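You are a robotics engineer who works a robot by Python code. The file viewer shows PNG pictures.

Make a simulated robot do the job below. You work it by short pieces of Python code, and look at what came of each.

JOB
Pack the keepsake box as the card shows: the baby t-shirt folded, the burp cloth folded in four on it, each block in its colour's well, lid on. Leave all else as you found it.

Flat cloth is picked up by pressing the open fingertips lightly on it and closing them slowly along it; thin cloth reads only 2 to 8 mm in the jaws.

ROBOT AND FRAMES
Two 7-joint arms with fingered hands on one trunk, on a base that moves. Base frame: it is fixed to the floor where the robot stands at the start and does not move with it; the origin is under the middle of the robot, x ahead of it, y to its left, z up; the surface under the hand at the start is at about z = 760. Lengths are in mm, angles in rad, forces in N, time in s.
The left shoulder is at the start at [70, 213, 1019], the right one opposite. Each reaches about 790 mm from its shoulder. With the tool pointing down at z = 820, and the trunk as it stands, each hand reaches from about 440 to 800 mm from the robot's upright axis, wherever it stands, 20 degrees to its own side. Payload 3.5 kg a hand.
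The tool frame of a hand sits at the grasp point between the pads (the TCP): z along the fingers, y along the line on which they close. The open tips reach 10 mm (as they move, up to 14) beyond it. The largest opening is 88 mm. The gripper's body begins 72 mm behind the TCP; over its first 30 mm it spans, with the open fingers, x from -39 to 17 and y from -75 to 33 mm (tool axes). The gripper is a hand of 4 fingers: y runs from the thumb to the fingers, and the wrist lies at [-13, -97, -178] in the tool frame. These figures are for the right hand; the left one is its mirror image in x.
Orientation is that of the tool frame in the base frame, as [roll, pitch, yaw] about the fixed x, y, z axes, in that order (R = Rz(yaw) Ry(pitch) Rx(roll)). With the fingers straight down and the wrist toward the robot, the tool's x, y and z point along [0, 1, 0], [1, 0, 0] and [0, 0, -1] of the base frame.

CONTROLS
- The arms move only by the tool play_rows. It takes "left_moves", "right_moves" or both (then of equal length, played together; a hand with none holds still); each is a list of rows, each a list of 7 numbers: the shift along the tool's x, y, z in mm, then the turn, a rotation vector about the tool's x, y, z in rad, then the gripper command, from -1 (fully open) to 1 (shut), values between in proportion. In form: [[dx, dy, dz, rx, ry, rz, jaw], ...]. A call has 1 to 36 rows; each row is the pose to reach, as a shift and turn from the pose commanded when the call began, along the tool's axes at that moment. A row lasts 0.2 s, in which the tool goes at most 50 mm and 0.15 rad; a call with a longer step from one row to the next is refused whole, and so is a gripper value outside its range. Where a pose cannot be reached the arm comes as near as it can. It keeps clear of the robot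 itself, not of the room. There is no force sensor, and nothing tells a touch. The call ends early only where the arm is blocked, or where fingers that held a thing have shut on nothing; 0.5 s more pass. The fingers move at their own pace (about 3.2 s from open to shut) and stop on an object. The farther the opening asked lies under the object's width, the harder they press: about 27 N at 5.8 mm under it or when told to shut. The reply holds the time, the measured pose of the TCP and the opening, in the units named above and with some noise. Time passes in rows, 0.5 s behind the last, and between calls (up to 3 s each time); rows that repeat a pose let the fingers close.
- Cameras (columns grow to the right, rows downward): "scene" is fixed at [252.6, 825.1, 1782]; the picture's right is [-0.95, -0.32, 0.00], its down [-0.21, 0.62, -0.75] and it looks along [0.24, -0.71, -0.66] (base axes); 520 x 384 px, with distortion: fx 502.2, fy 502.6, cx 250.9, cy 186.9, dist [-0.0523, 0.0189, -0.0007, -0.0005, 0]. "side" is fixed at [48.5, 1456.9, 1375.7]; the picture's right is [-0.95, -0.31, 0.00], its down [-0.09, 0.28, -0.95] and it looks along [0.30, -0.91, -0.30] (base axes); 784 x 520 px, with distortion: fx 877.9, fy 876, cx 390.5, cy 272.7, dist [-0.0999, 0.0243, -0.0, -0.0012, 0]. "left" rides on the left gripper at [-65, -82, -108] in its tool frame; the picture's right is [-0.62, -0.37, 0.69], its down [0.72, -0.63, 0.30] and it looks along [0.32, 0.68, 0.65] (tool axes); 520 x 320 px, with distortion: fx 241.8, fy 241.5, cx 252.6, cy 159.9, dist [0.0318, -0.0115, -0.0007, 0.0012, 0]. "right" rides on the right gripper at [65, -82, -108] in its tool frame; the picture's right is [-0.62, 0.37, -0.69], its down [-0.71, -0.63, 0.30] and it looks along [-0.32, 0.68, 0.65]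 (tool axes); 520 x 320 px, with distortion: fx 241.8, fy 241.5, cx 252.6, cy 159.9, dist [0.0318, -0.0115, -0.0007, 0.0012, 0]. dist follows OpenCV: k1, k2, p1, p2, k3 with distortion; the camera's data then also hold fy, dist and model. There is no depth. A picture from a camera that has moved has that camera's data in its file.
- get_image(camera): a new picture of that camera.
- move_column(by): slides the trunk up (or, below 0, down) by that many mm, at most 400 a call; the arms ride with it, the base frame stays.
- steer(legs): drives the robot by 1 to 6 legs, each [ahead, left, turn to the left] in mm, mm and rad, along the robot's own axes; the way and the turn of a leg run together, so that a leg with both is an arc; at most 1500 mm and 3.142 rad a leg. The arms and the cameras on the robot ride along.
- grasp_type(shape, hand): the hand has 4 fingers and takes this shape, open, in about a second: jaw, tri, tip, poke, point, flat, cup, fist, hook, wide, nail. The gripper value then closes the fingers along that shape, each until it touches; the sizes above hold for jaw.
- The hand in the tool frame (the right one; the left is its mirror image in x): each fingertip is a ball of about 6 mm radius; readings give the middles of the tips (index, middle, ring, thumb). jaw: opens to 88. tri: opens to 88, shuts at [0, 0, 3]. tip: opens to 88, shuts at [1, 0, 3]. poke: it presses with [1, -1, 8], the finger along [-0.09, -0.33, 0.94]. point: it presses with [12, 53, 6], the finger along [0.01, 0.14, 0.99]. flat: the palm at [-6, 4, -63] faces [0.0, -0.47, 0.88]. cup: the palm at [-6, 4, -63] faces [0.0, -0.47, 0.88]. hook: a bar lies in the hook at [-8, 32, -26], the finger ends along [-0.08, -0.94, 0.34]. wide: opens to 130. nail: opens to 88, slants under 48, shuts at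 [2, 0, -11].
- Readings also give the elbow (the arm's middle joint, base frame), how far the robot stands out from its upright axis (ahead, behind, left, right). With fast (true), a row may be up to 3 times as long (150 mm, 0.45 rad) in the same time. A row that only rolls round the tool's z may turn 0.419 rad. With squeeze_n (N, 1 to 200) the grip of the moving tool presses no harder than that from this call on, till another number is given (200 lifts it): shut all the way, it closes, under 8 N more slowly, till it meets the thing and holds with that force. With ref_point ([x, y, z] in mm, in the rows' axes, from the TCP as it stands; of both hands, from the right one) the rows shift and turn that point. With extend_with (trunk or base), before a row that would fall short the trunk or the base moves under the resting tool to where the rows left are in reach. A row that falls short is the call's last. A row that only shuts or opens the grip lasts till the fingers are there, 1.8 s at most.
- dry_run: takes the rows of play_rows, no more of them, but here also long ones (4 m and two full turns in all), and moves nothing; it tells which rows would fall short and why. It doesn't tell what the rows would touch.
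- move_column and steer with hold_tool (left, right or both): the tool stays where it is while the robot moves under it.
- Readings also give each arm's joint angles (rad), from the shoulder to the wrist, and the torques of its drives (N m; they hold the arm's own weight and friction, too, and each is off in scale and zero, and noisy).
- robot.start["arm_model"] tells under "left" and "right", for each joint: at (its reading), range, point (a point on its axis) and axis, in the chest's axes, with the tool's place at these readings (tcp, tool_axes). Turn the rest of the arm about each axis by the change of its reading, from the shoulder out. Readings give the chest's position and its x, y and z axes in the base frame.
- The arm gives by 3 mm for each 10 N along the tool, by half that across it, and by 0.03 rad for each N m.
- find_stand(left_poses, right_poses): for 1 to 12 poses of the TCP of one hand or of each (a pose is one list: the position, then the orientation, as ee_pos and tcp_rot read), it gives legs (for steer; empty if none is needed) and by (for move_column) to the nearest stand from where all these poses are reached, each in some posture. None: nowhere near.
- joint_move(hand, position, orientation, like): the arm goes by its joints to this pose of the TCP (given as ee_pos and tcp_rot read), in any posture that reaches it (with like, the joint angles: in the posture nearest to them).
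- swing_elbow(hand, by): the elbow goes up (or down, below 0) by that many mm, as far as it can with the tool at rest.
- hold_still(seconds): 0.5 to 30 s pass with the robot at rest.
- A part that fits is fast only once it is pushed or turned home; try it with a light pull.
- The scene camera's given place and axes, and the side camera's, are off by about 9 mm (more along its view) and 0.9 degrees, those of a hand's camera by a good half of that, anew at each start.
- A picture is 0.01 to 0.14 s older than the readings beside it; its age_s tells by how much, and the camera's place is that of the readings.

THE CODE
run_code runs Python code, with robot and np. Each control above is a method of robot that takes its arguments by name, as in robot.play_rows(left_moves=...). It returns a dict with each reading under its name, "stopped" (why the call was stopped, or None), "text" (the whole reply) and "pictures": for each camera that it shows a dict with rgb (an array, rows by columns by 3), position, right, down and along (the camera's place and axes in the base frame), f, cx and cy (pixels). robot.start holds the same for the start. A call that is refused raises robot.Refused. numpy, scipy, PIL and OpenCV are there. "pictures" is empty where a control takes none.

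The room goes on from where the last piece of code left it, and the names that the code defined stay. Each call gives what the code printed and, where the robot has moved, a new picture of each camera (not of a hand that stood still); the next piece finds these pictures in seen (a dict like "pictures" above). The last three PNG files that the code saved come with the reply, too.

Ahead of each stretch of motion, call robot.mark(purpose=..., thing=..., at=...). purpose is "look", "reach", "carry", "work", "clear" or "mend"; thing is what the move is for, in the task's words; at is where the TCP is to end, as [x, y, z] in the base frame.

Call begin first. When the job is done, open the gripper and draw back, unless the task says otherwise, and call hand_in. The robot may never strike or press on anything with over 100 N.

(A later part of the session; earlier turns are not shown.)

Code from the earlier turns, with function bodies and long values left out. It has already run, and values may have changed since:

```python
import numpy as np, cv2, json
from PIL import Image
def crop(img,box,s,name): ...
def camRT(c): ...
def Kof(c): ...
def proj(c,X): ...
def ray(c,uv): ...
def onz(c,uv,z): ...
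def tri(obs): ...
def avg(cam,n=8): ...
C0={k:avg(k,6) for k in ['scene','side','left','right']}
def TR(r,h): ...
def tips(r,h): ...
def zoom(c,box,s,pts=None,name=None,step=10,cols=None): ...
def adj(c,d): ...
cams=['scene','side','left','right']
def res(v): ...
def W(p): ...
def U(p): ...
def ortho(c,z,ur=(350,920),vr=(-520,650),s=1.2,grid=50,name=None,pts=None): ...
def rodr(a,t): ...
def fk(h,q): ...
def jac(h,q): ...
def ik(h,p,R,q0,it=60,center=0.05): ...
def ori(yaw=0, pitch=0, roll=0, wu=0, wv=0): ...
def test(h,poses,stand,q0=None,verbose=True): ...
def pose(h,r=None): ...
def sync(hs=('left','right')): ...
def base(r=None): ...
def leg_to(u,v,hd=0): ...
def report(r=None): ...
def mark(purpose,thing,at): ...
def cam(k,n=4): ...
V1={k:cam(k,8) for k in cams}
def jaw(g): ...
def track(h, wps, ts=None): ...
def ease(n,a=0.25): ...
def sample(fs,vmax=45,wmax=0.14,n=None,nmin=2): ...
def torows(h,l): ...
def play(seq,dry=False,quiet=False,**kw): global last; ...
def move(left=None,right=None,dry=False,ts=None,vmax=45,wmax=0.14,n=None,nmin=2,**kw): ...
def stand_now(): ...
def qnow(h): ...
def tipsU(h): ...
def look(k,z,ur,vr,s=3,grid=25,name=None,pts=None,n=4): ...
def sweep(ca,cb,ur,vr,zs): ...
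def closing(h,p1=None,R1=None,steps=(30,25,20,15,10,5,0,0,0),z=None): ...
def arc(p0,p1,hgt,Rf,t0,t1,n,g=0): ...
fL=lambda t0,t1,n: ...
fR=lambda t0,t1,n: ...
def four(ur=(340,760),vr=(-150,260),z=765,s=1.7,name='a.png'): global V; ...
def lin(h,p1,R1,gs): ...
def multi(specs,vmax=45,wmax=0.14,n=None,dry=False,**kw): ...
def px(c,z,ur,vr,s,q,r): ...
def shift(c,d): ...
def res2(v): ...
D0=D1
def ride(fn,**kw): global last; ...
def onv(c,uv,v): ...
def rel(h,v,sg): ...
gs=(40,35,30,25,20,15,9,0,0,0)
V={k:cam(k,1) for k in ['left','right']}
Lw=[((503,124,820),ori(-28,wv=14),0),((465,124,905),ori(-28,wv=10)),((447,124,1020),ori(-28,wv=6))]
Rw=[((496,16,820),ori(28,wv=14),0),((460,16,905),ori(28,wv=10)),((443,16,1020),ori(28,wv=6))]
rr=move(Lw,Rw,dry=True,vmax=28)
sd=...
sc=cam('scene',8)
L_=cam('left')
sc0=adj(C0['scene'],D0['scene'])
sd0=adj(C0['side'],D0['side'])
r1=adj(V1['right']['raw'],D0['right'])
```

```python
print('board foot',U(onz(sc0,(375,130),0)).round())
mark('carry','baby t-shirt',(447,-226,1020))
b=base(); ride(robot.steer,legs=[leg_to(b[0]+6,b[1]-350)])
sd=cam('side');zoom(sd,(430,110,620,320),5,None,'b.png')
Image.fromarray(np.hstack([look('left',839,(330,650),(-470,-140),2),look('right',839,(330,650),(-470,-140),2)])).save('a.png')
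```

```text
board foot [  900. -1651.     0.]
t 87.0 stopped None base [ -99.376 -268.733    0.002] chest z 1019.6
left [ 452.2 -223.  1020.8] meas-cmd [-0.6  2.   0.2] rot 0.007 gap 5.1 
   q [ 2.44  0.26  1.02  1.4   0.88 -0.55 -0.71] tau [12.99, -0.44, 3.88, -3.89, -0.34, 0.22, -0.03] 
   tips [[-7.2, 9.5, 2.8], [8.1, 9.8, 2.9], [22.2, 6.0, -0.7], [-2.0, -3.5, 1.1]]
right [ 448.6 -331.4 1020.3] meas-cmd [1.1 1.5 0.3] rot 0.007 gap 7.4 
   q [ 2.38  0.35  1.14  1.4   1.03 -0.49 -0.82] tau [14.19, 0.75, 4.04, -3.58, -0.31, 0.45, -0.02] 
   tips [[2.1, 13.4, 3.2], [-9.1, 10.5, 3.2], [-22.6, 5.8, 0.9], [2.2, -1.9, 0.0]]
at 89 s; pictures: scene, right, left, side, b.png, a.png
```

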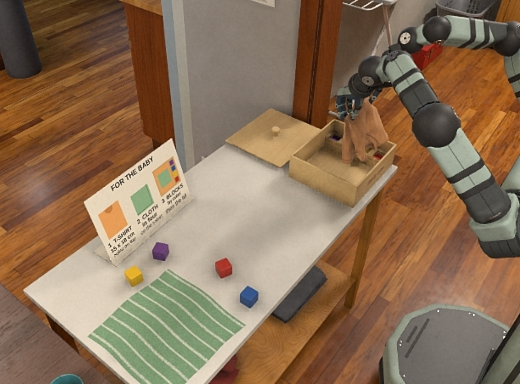

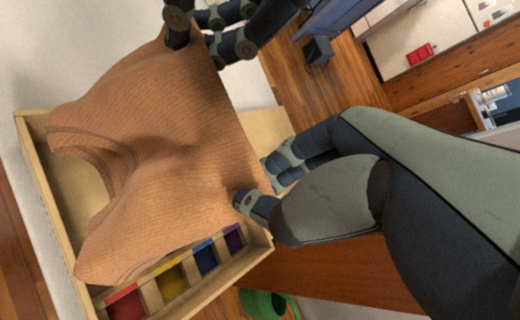

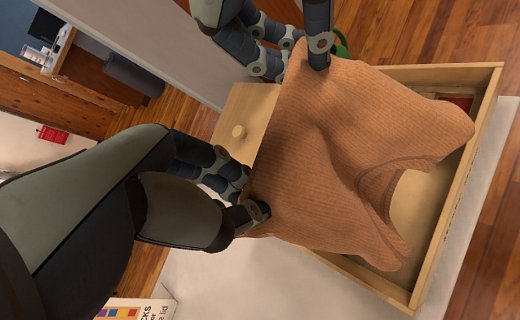

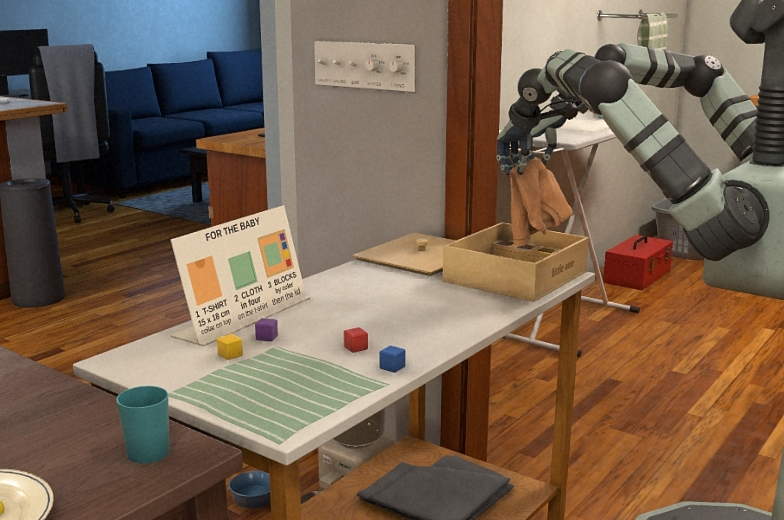

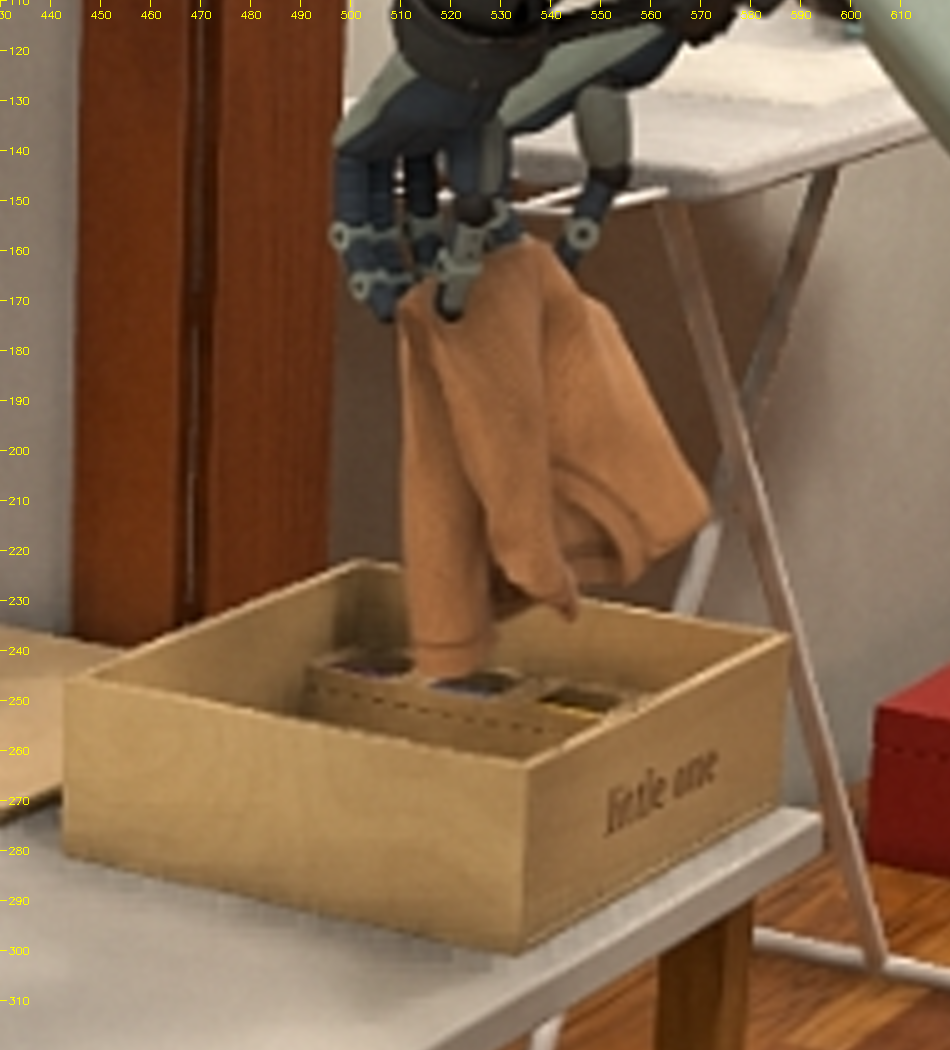

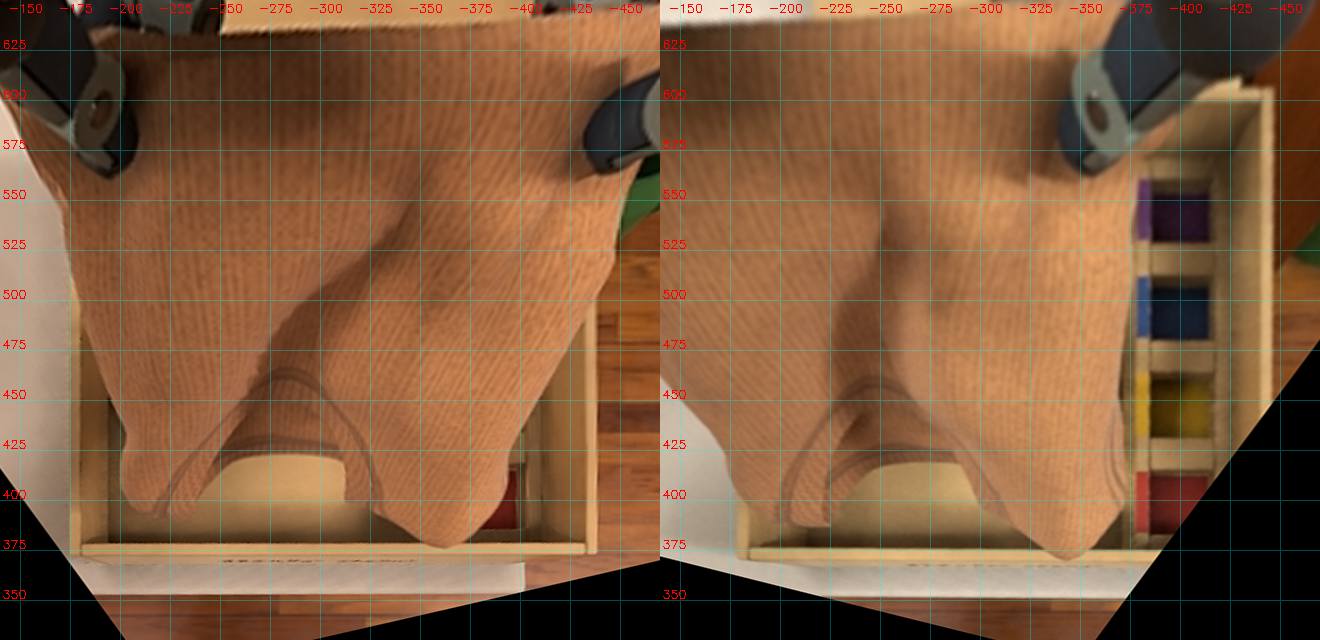

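```python
OL=np.array([2,-226,0]);OR=np.array([-1,-333,0])
def pair(l): return [(OL+[u,0,z],ori(-28,wv=w),0) for u,z,w in l],[(OR+[u,0,z],ori(28,wv=w),0) for u,z,w in l]
mark('carry','baby t-shirt',(427,-226,931))
Lw,Rw=pair([(470,995,5),(472,945,4),(455,933,4),(425,931,4)])
rr=move(Lw,Rw,dry=True,vmax=22)
if 'every row' in rr['text']:
    move(Lw,Rw,vmax=22)
    zoom(cam('side'),(430,140,620,320),5,None,'b.png');zoom(cam('scene'),(280,90,410,215),8,None,'c.png')
```

```text
every row is in reach
left fingertips at the last pose, as now bent (base frame): [[333.0, -362.0, 928.0], [344.0, -352.0, 927.0], [352.0, -338.0, 930.0], [327.0, -349.0, 930.0]]
right fingertips at the last pose, as now bent (base frame): [[309.0, -445.0, 927.0], [309.0, -458.0, 927.0], [306.0, -472.0, 929.0], [294.0, -449.0, 931.0]]
rows 9
t 90.9 stopped None base [ -99.344 -268.828    0.002] chest z 1019.3
left [ 426.2 -226.   931.4] meas-cmd [-0.8  0.   0.4] rot 0.007 gap 5.1 
   q [ 2.36  0.36  1.01  1.74  0.78 -0.23 -0.57] tau [13.64, -0.89, 4.8, -3.11, -0.3, 0.26, -0.02] 
   tips [[-7.2, 9.5, 2.8], [8.1, 9.8, 2.9], [22.2, 6.0, -0.7], [-2.0, -3.5, 1.1]]
right [ 424.8 -332.8  931. ] meas-cmd [ 0.8  0.2 -0. ] rot 0.013 gap 7.4 
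   q [ 2.27  0.48  1.14  1.75  0.92 -0.19 -0.68] tau [14.65, 0.2, 5.32, -2.93, -0.3, 0.33, 0.01] 
   tips [[2.1, 13.4, 3.2], [-9.1, 10.5, 3.2], [-22.6, 5.8, 0.9], [2.2, -1.9, 0.0]]
at 92 s; pictures: scene, right, left, side, b.png, c.png
```

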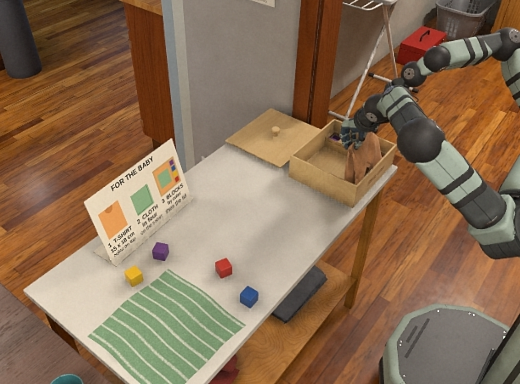

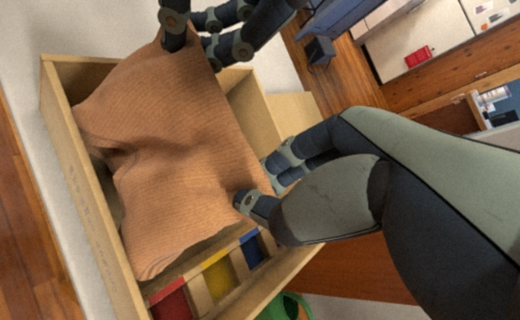

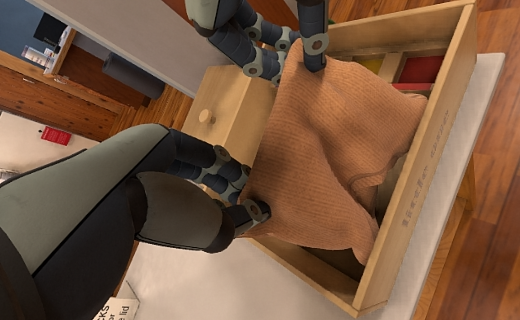

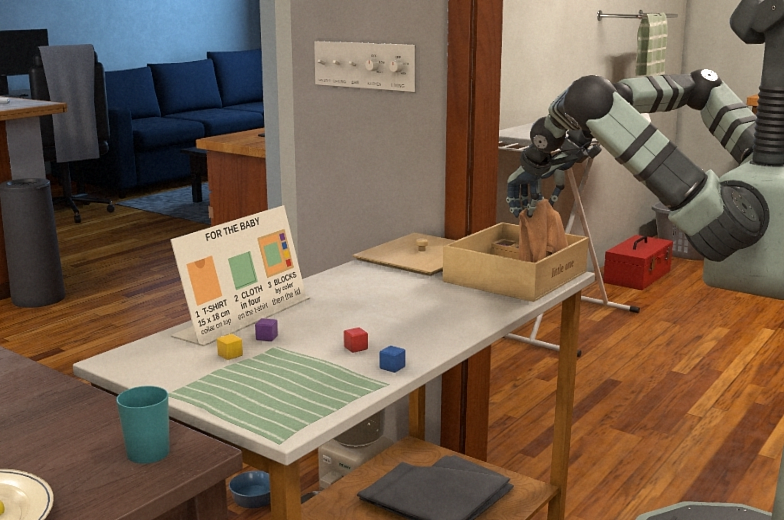

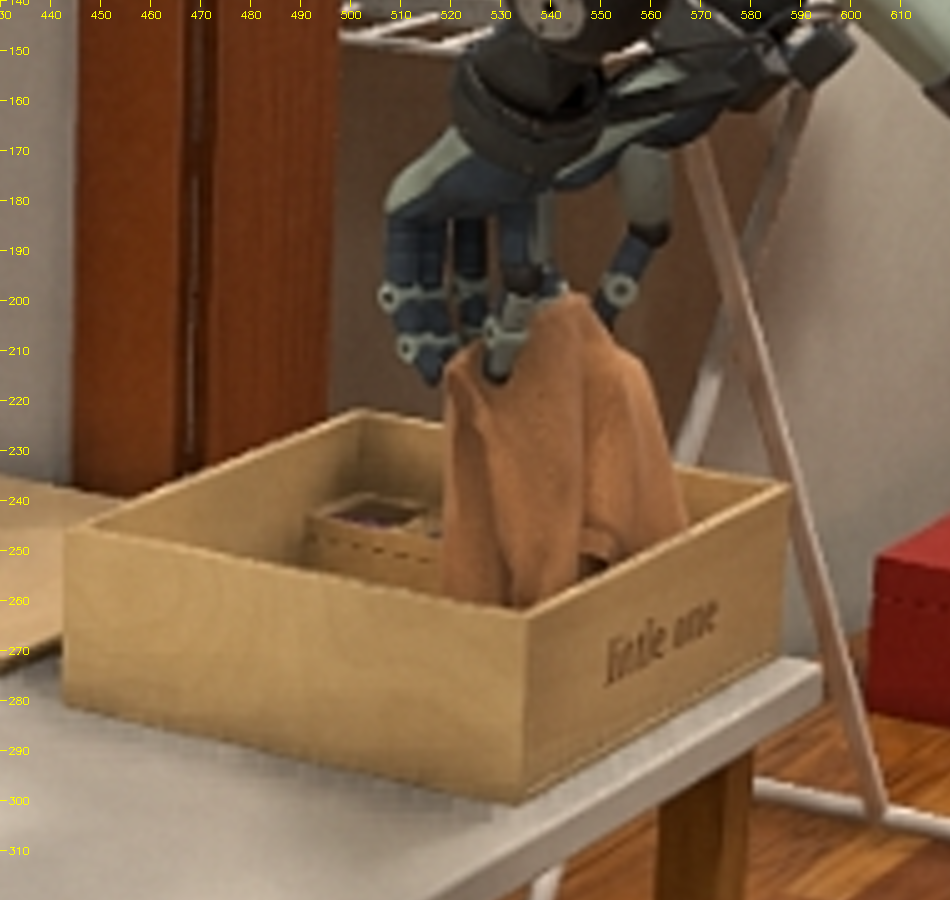

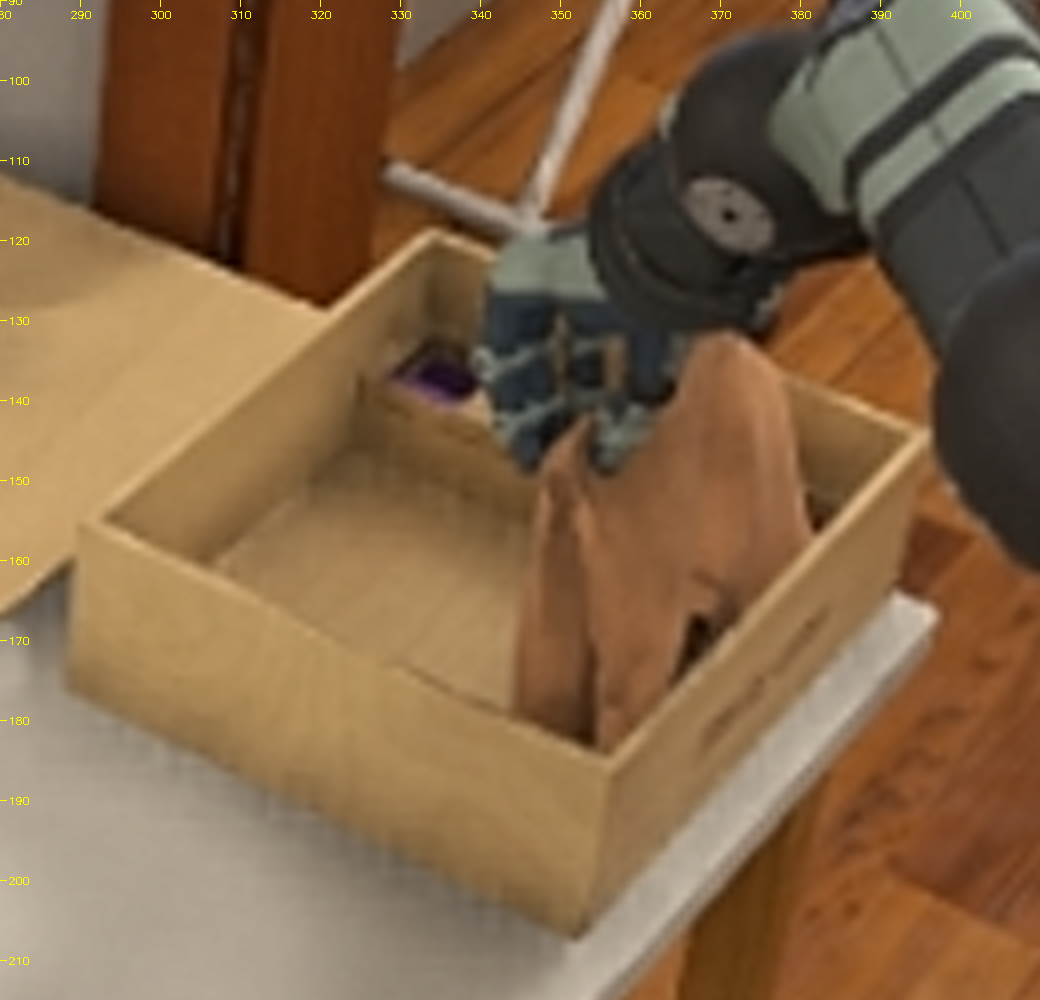

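```python
mark('carry','baby t-shirt',(514,-226,848))
Lw,Rw=pair([(444,921,4),(472,900,5),(512,848,5)])
move(Lw,Rw,vmax=18)
zoom(cam('scene'),(280,90,410,215),7,None,'c.png')
Image.fromarray(np.hstack([look('left',775,(330,650),(-440,-140),2),look('right',775,(330,650),(-440,-140),2)])).save('a.png')
```

```text
rows 9
t 94.3 stopped None base [ -99.344 -268.828    0.002] chest z 1018.9
left [ 512.9 -226.3  847.5] meas-cmd [-1.1 -0.3 -0.5] rot 0.003 gap 5.1 
   q [ 2.07  0.22  0.9   1.33  0.64 -0.26 -0.75] tau [15.38, -0.43, 4.32, -3.21, -0.53, 0.31, 0.01] 
   tips [[-7.2, 9.5, 2.8], [8.1, 9.8, 2.9], [22.2, 6.0, -0.7], [-2.0, -3.5, 1.1]]
right [ 511.1 -332.3  847.6] meas-cmd [ 0.1  0.7 -0.4] rot 0.007 gap 7.4 
   q [ 2.03  0.32  1.01  1.35  0.74 -0.22 -0.87] tau [17.33, 0.39, 5.34, -2.99, -0.45, 0.36, 0.01] 
   tips [[2.1, 13.4, 3.2], [-9.1, 10.5, 3.2], [-22.6, 5.8, 0.9], [2.2, -1.9, 0.0]]
at 94 s; pictures: scene, right, left, side, c.png, a.png
```

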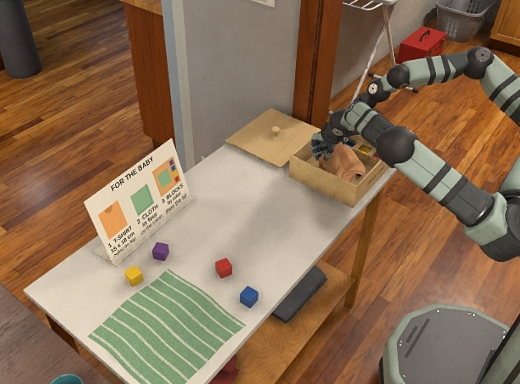

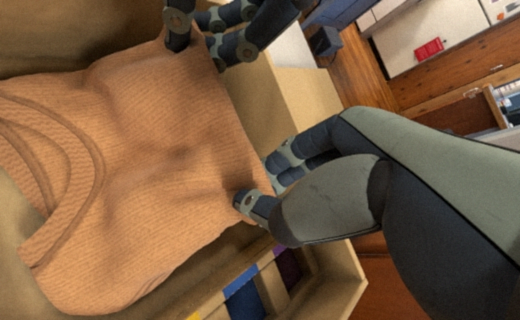

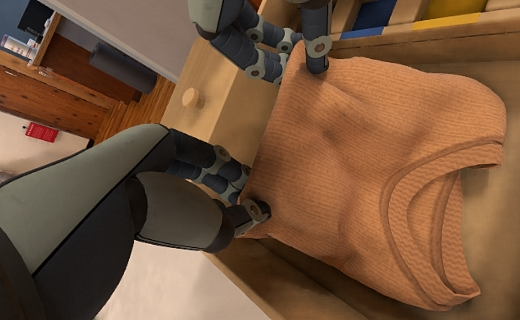

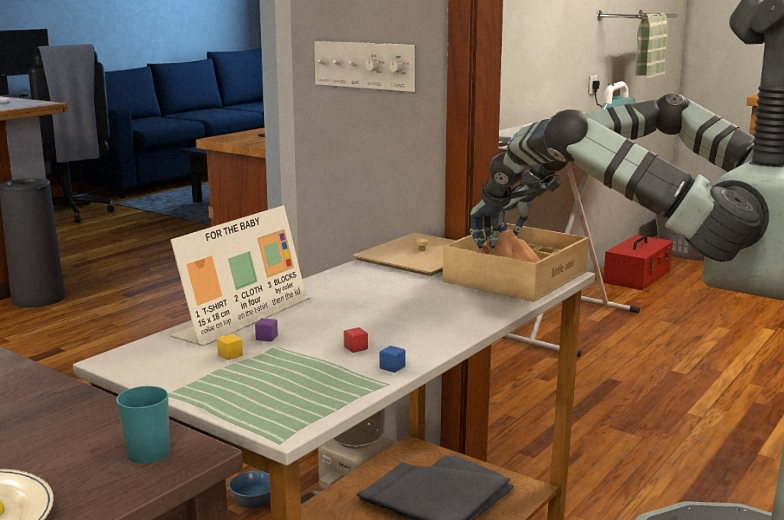

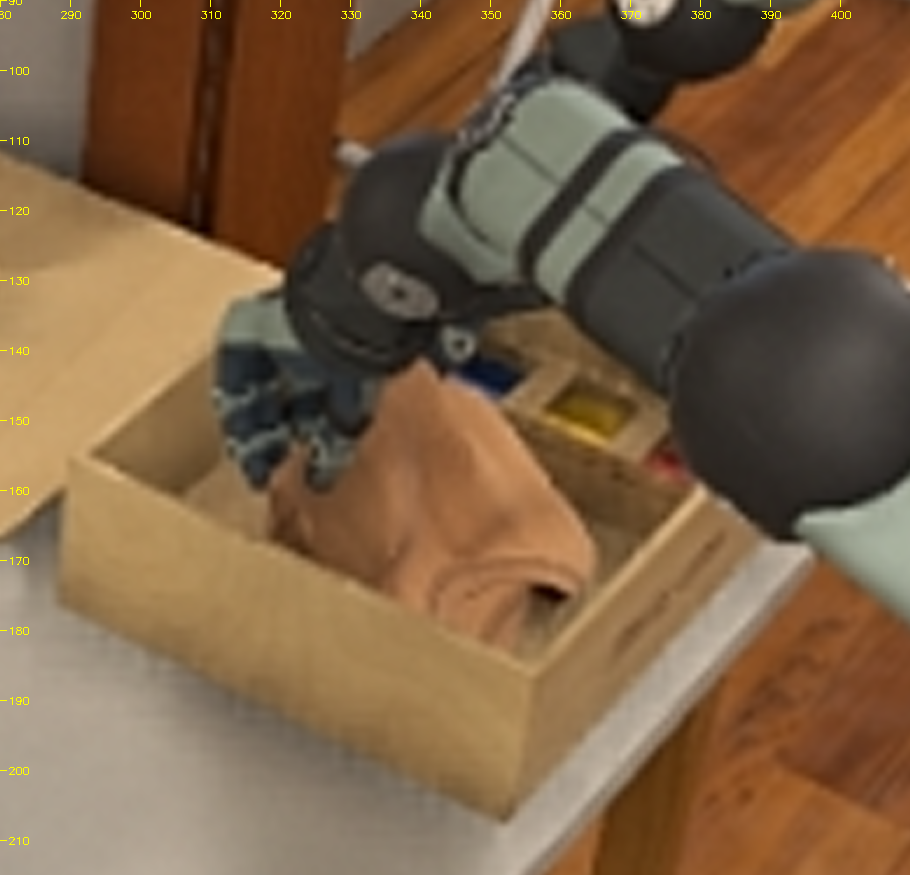

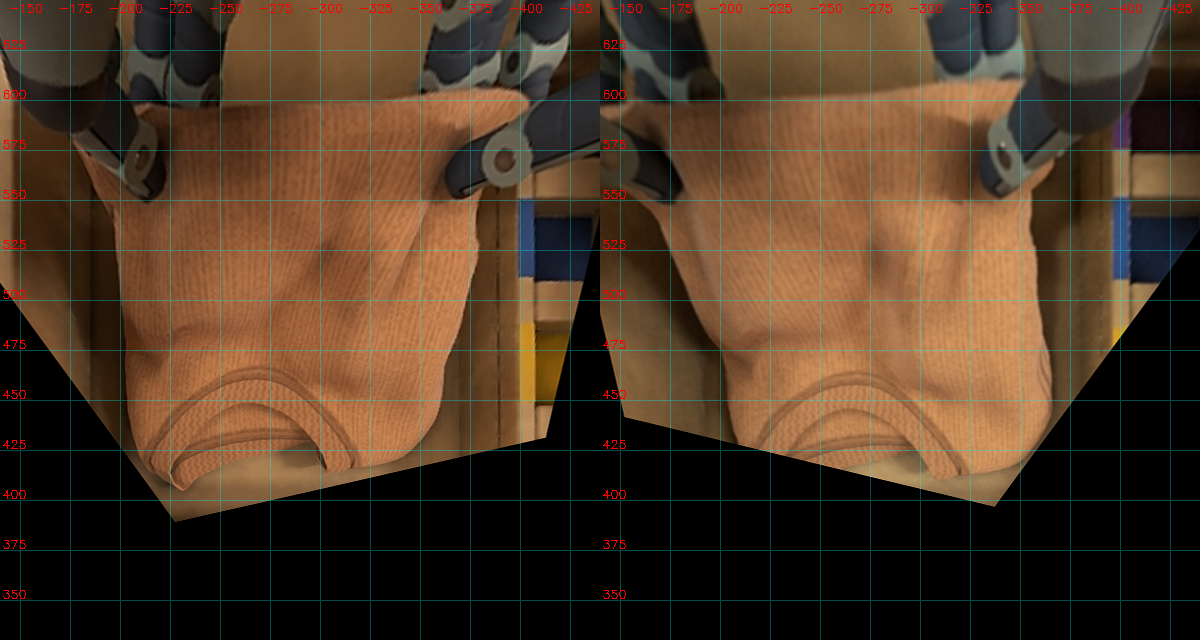

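```python
def bright(im,g=0.65): return (255*(im/255.)**g).astype(np.uint8)
Image.fromarray(bright(zoom(cam('right',12),(0,140,330,320),4.2))).save('a.png')
Image.fromarray(bright(zoom(cam('left',12),(200,130,520,320),4.2))).save('b.png')
Image.fromarray(bright(zoom(cam('scene',24),(295,135,380,195),15))).save('c.png')
```

```text
at 94 s; pictures: a.png, b.png, c.png
```

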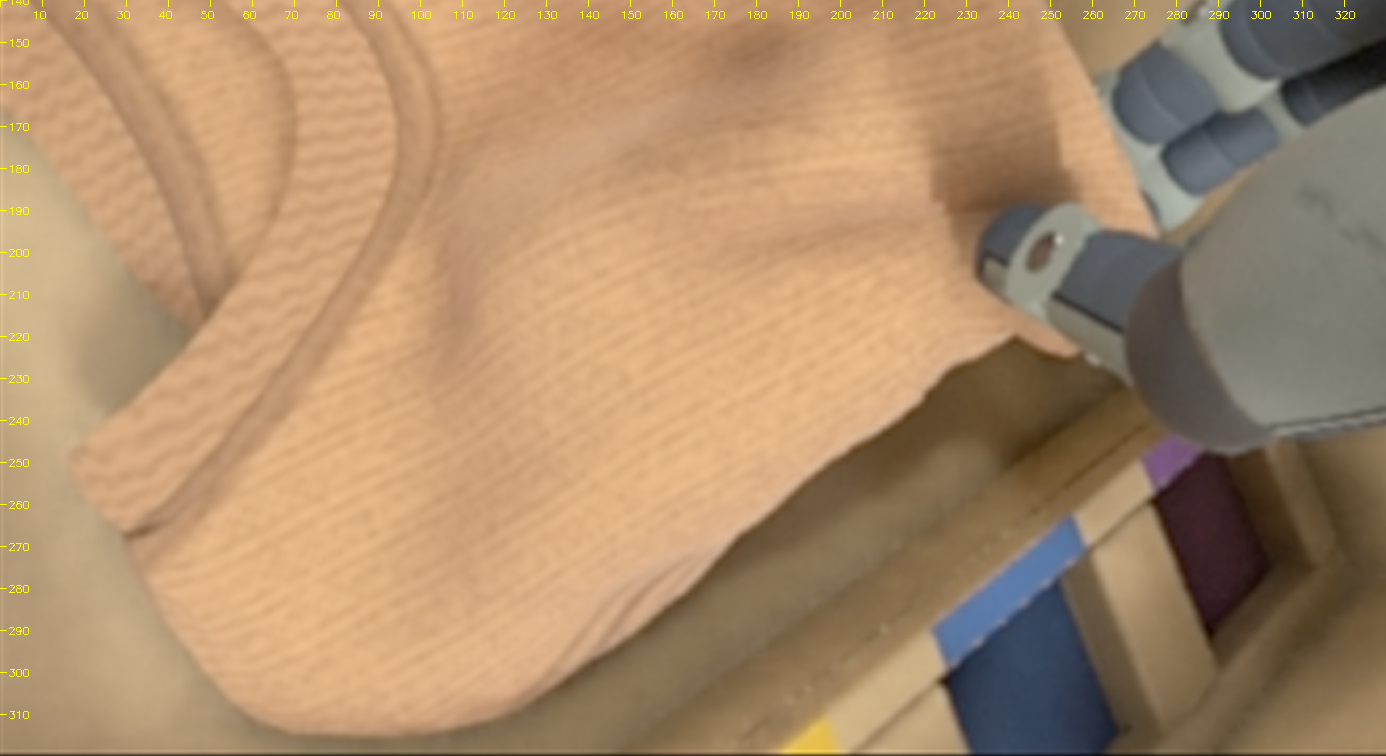

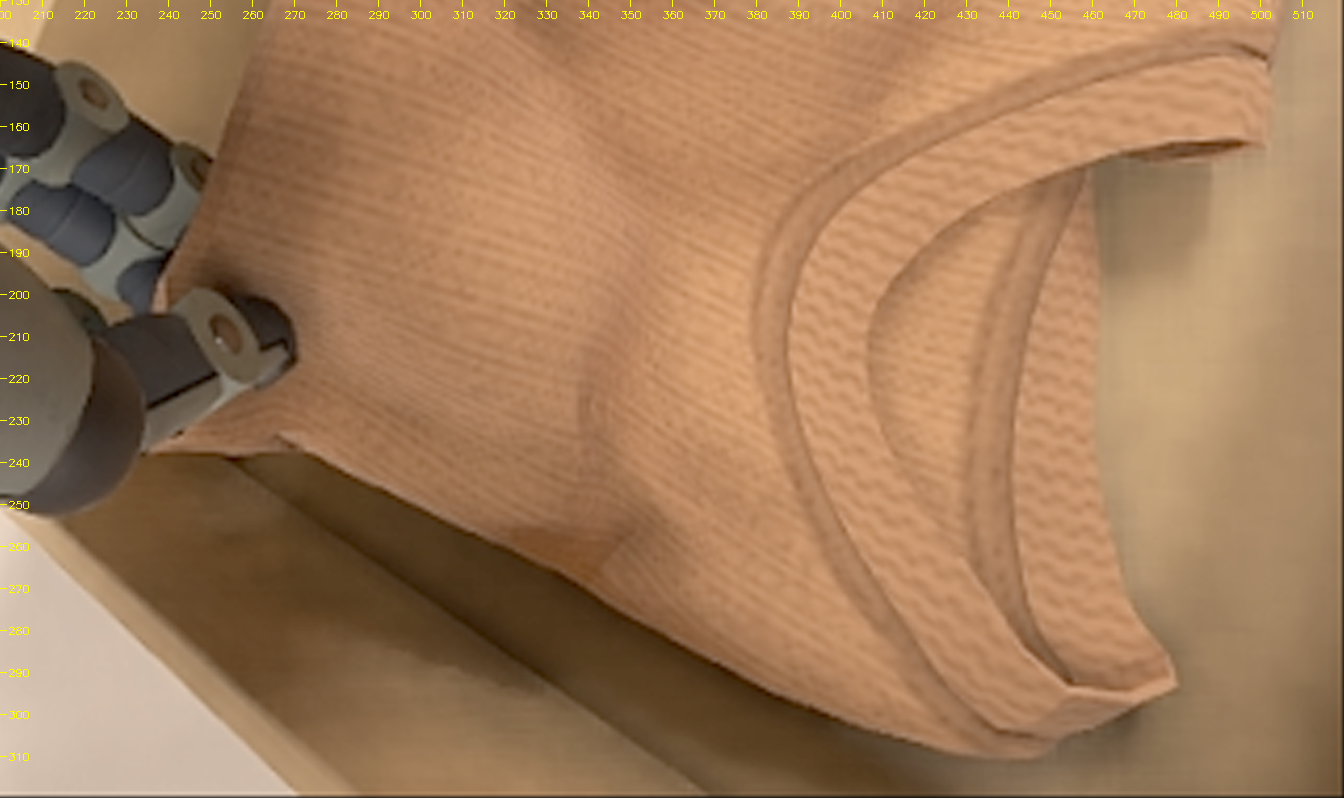

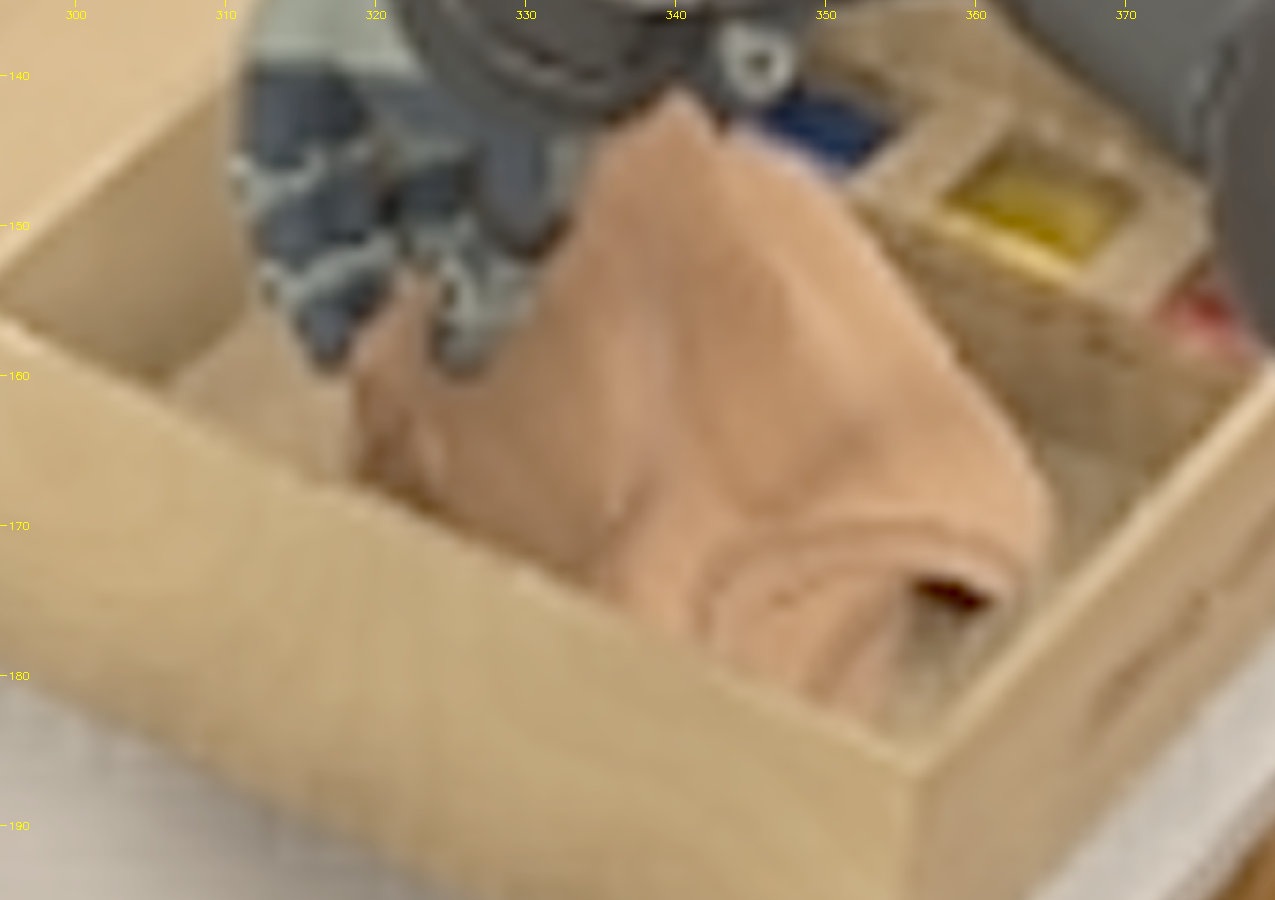

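```python
L_=cam('left',12);Rr=cam('right',12)
def hmap(ca,cb,ur,vr,zs,win=9,s=1.5):
    sc_=[]
    for z in zs:
        I=[]
        for c in (ca,cb):
            a=np.log(ortho(c,z,ur,vr,s,0).astype(np.float32).mean(2)+5); a=cv2.GaussianBlur(a,(0,0),1.6); a-=cv2.GaussianBlur(a,(0,0),9); I.append(a)
        g=lambda x:cv2.GaussianBlur(x,(0,0),win*s/1.5)
        sc_.append(g(I[0]*I[1])/np.sqrt(g(I[0]**2)*g(I[1]**2)+1e-9))
    sc_=np.array(sc_); return zs[sc_.argmax(0)],sc_.max(0)
ur=(400,530);vr=(-360,-200)
H,Q=hmap(L_,Rr,ur,vr,np.arange(755,870,2.))
for u in range(520,400,-10):
    print(u,' '.join(('%4d'%H[int((ur[1]-u)*1.5),int((vr[1]-v)*1.5)] if Q[int((ur[1]-u)*1.5),int((vr[1]-v)*1.5)]>0.6 else '   .') for v in range(-210,-360,-12)))
```

```text
520  799    .  857  859    .  863  863  859  857  855    .    .    .
510  791    .    .    .    .  863  867  863  827  843  823  823  821
500  787  821  845  847  853  855  869  849  837  833  825  821  821
490  811  809  785  807  817  803  821  827  835  829  821  813  813
480  865  865  789  759  841  801  801  817  823  823  811  799  797
470  865  865  785  765  763    .  783    .  819  801    .    .  783
460  775  863  769  765  755    .  785  783  803  801  787    .  785
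450  773  775  769  765    .    .  785  783  785  791  783    .    .
440  773    .  859    .    .    .  785  781  783  779  855  849  847
430    .    .    .    .    .    .    .  779  779    .  773  855  851
420    .    .    .    .    .    .  755  777  777    .    .    .  855
410    .    .    .    .    .    .    .  761  755    .    .    .  857
at 94 s; pictures: none, as the robot has not moved
```

```python
mark('carry','baby t-shirt',(545,-226,795))
Lw,Rw=pair([(534,822,7),(543,795,9)])
move(Lw,Rw,vmax=14)
zoom(cam('scene'),(280,110,410,215),7,None,'c.png')
Image.fromarray(np.hstack([look('left',780,(330,650),(-440,-140),2),look('right',780,(330,650),(-440,-140),2)])).save('a.png')
```

```text
rows 6
t 96.0 stopped None base [ -99.344 -268.828    0.002] chest z 1019.0
left [ 543.  -226.3  794.4] meas-cmd [-2.  -0.3 -0.6] rot 0.006 gap 5.1 
   q [ 1.9   0.1   0.83  1.02  0.58 -0.4  -0.82] tau [17.35, 0.46, 3.87, -2.98, -0.53, 0.27, -0.01] 
   tips [[-7.2, 9.5, 2.8], [8.1, 9.8, 2.9], [22.2, 6.0, -0.7], [-2.0, -3.5, 1.1]]
right [ 542.3 -331.7  794.5] meas-cmd [ 0.3  1.3 -0.5] rot 0.006 gap 7.4 
   q [ 1.87  0.19  0.94  1.04  0.67 -0.36 -0.94] tau [18.57, 0.98, 4.68, -3.01, -0.46, 0.34, 0.07] 
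   tips [[2.1, 13.4, 3.2], [-9.1, 10.5, 3.2], [-22.6, 5.8, 0.9], [2.2, -1.9, 0.0]]
at 96 s; pictures: scene, right, left, side, c.png, a.png
```

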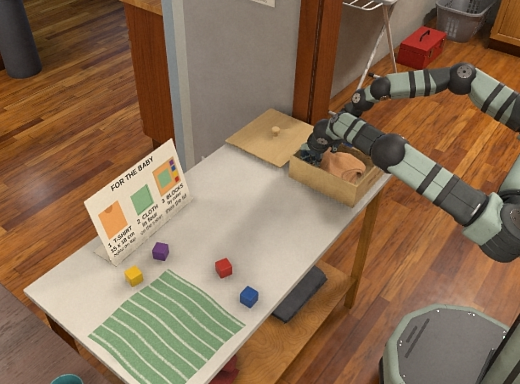

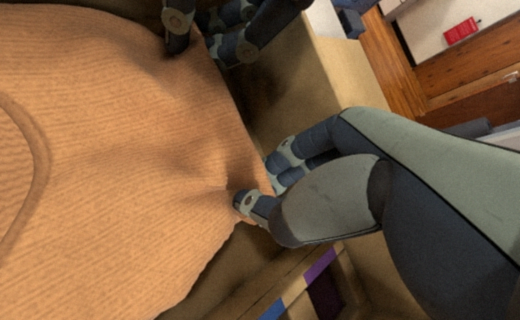

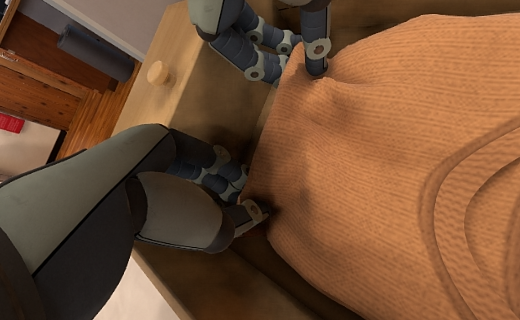

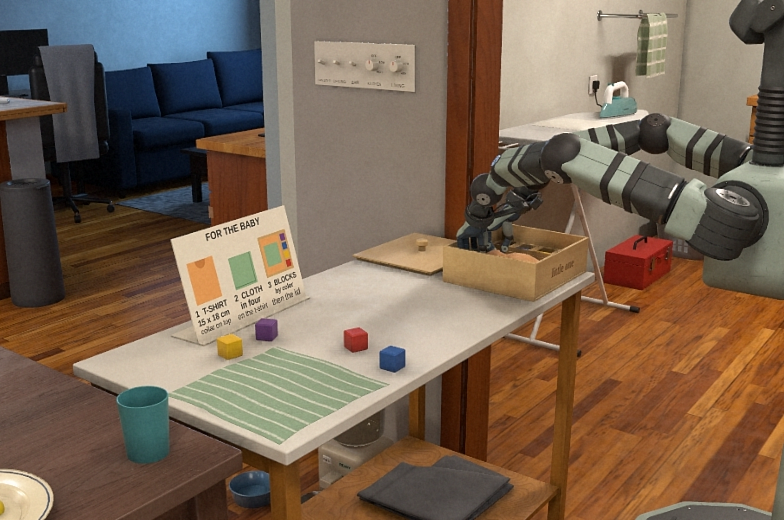

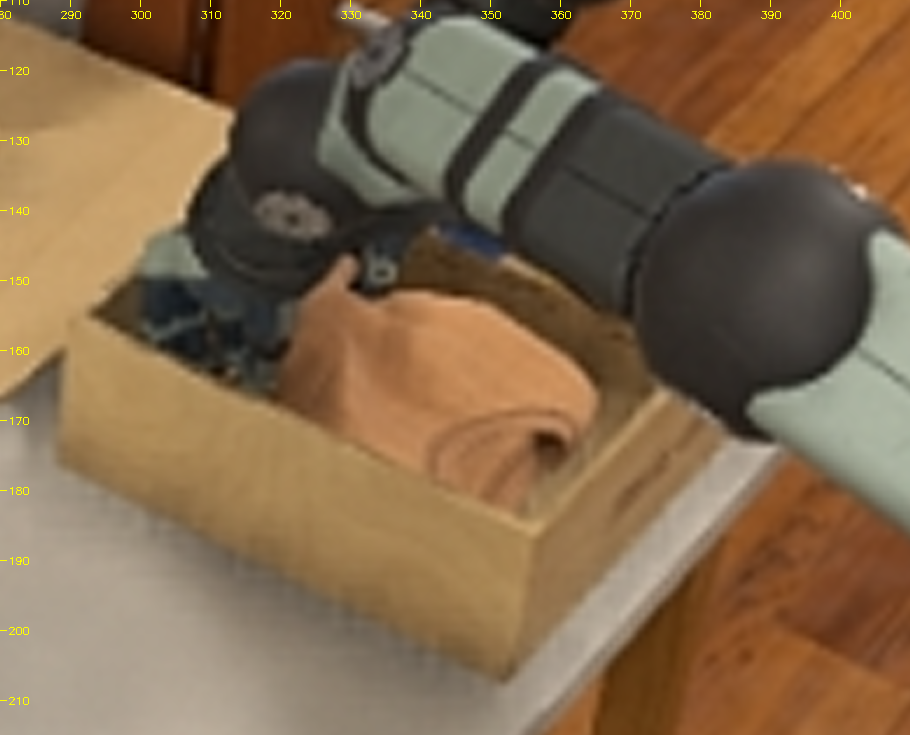

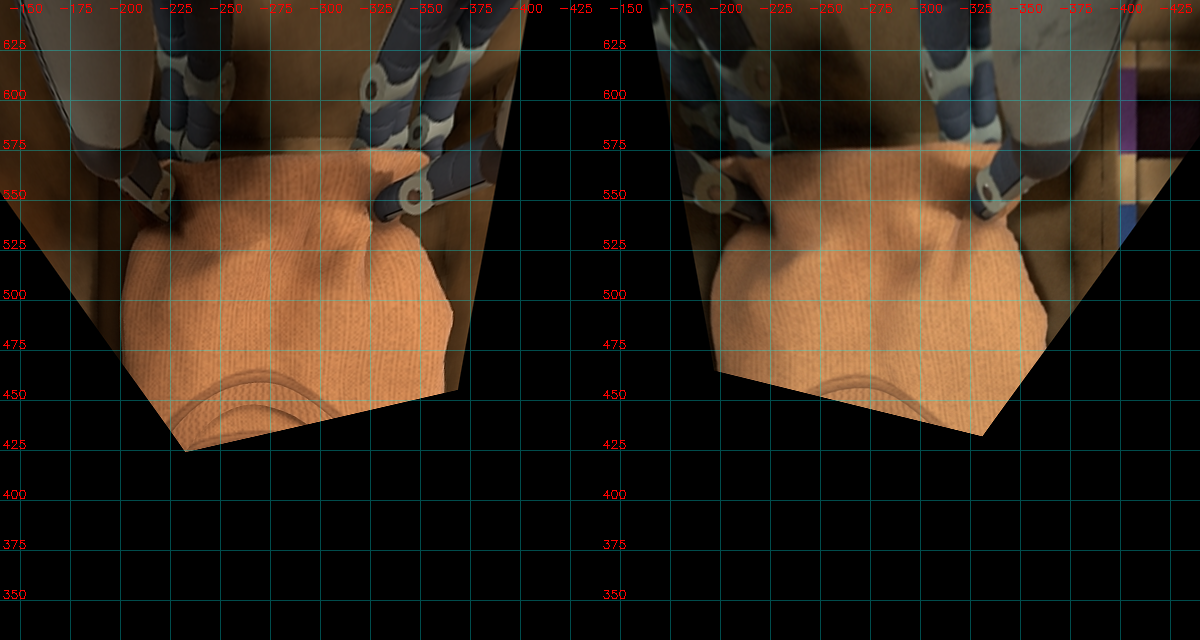

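```python
mark('clear','baby t-shirt',(520,-215,930))
def relb(O,sg):
    l=[(541,795,8,14),(537,796,7,14),(534,798,6,20),(532,802,5,25),(532,812,4,27),(532,832,3,27),(530,860,2,28),(526,890,1,28),(522,915,0,28),(520,930,0,28)]
    return [(O+[u,-sg*max(0,z-830)*0.08,z],ori(sg*28,wv=w),g) for u,z,w,g in l]
play({'left':relb(OL,-1),'right':relb(OR,1)})
V={k:cam(k,6) for k in cams}
Image.fromarray(np.hstack([ortho(V['left'],780,(350,630),(-440,-150),2.4,25),ortho(V['right'],780,(350,630),(-440,-150),2.4,25)])).save('a.png')
zoom(V['scene'],(280,100,410,215),8,None,'c.png')
zoom(V['side'],(430,200,600,310),7,None,'b.png')
```

```text
rows 10
t 98.7 stopped None base [ -99.344 -268.828    0.002] chest z 1019.8
left [ 521.5 -218.   930. ] meas-cmd [-0.5  0.  -0. ] rot 0.011 gap 27.4 
   q [ 2.22  0.24  0.93  1.32  0.7  -0.33 -0.77] tau [15.42, -0.7, 4.67, -3.61, -0.76, 0.31, 0.02] 
   tips [[-4.9, 19.2, 3.6], [9.1, 21.2, 3.1], [23.1, 20.3, 1.4], [-0.5, -20.9, 1.9]]
right [ 519.6 -341.   929.4] meas-cmd [ 0.6  0.  -0.6] rot 0.011 gap 26.5 
   q [ 2.17  0.34  1.04  1.34  0.8  -0.27 -0.88] tau [16.02, -0.28, 5.48, -3.1, -0.73, 0.3, 0.06] 
   tips [[5.1, 19.8, 4.1], [-9.2, 20.5, 2.0], [-23.3, 20.4, 0.8], [0.0, -21.5, 2.4]]
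at 99 s; pictures: scene, right, left, side, a.png, c.png, b.png
```

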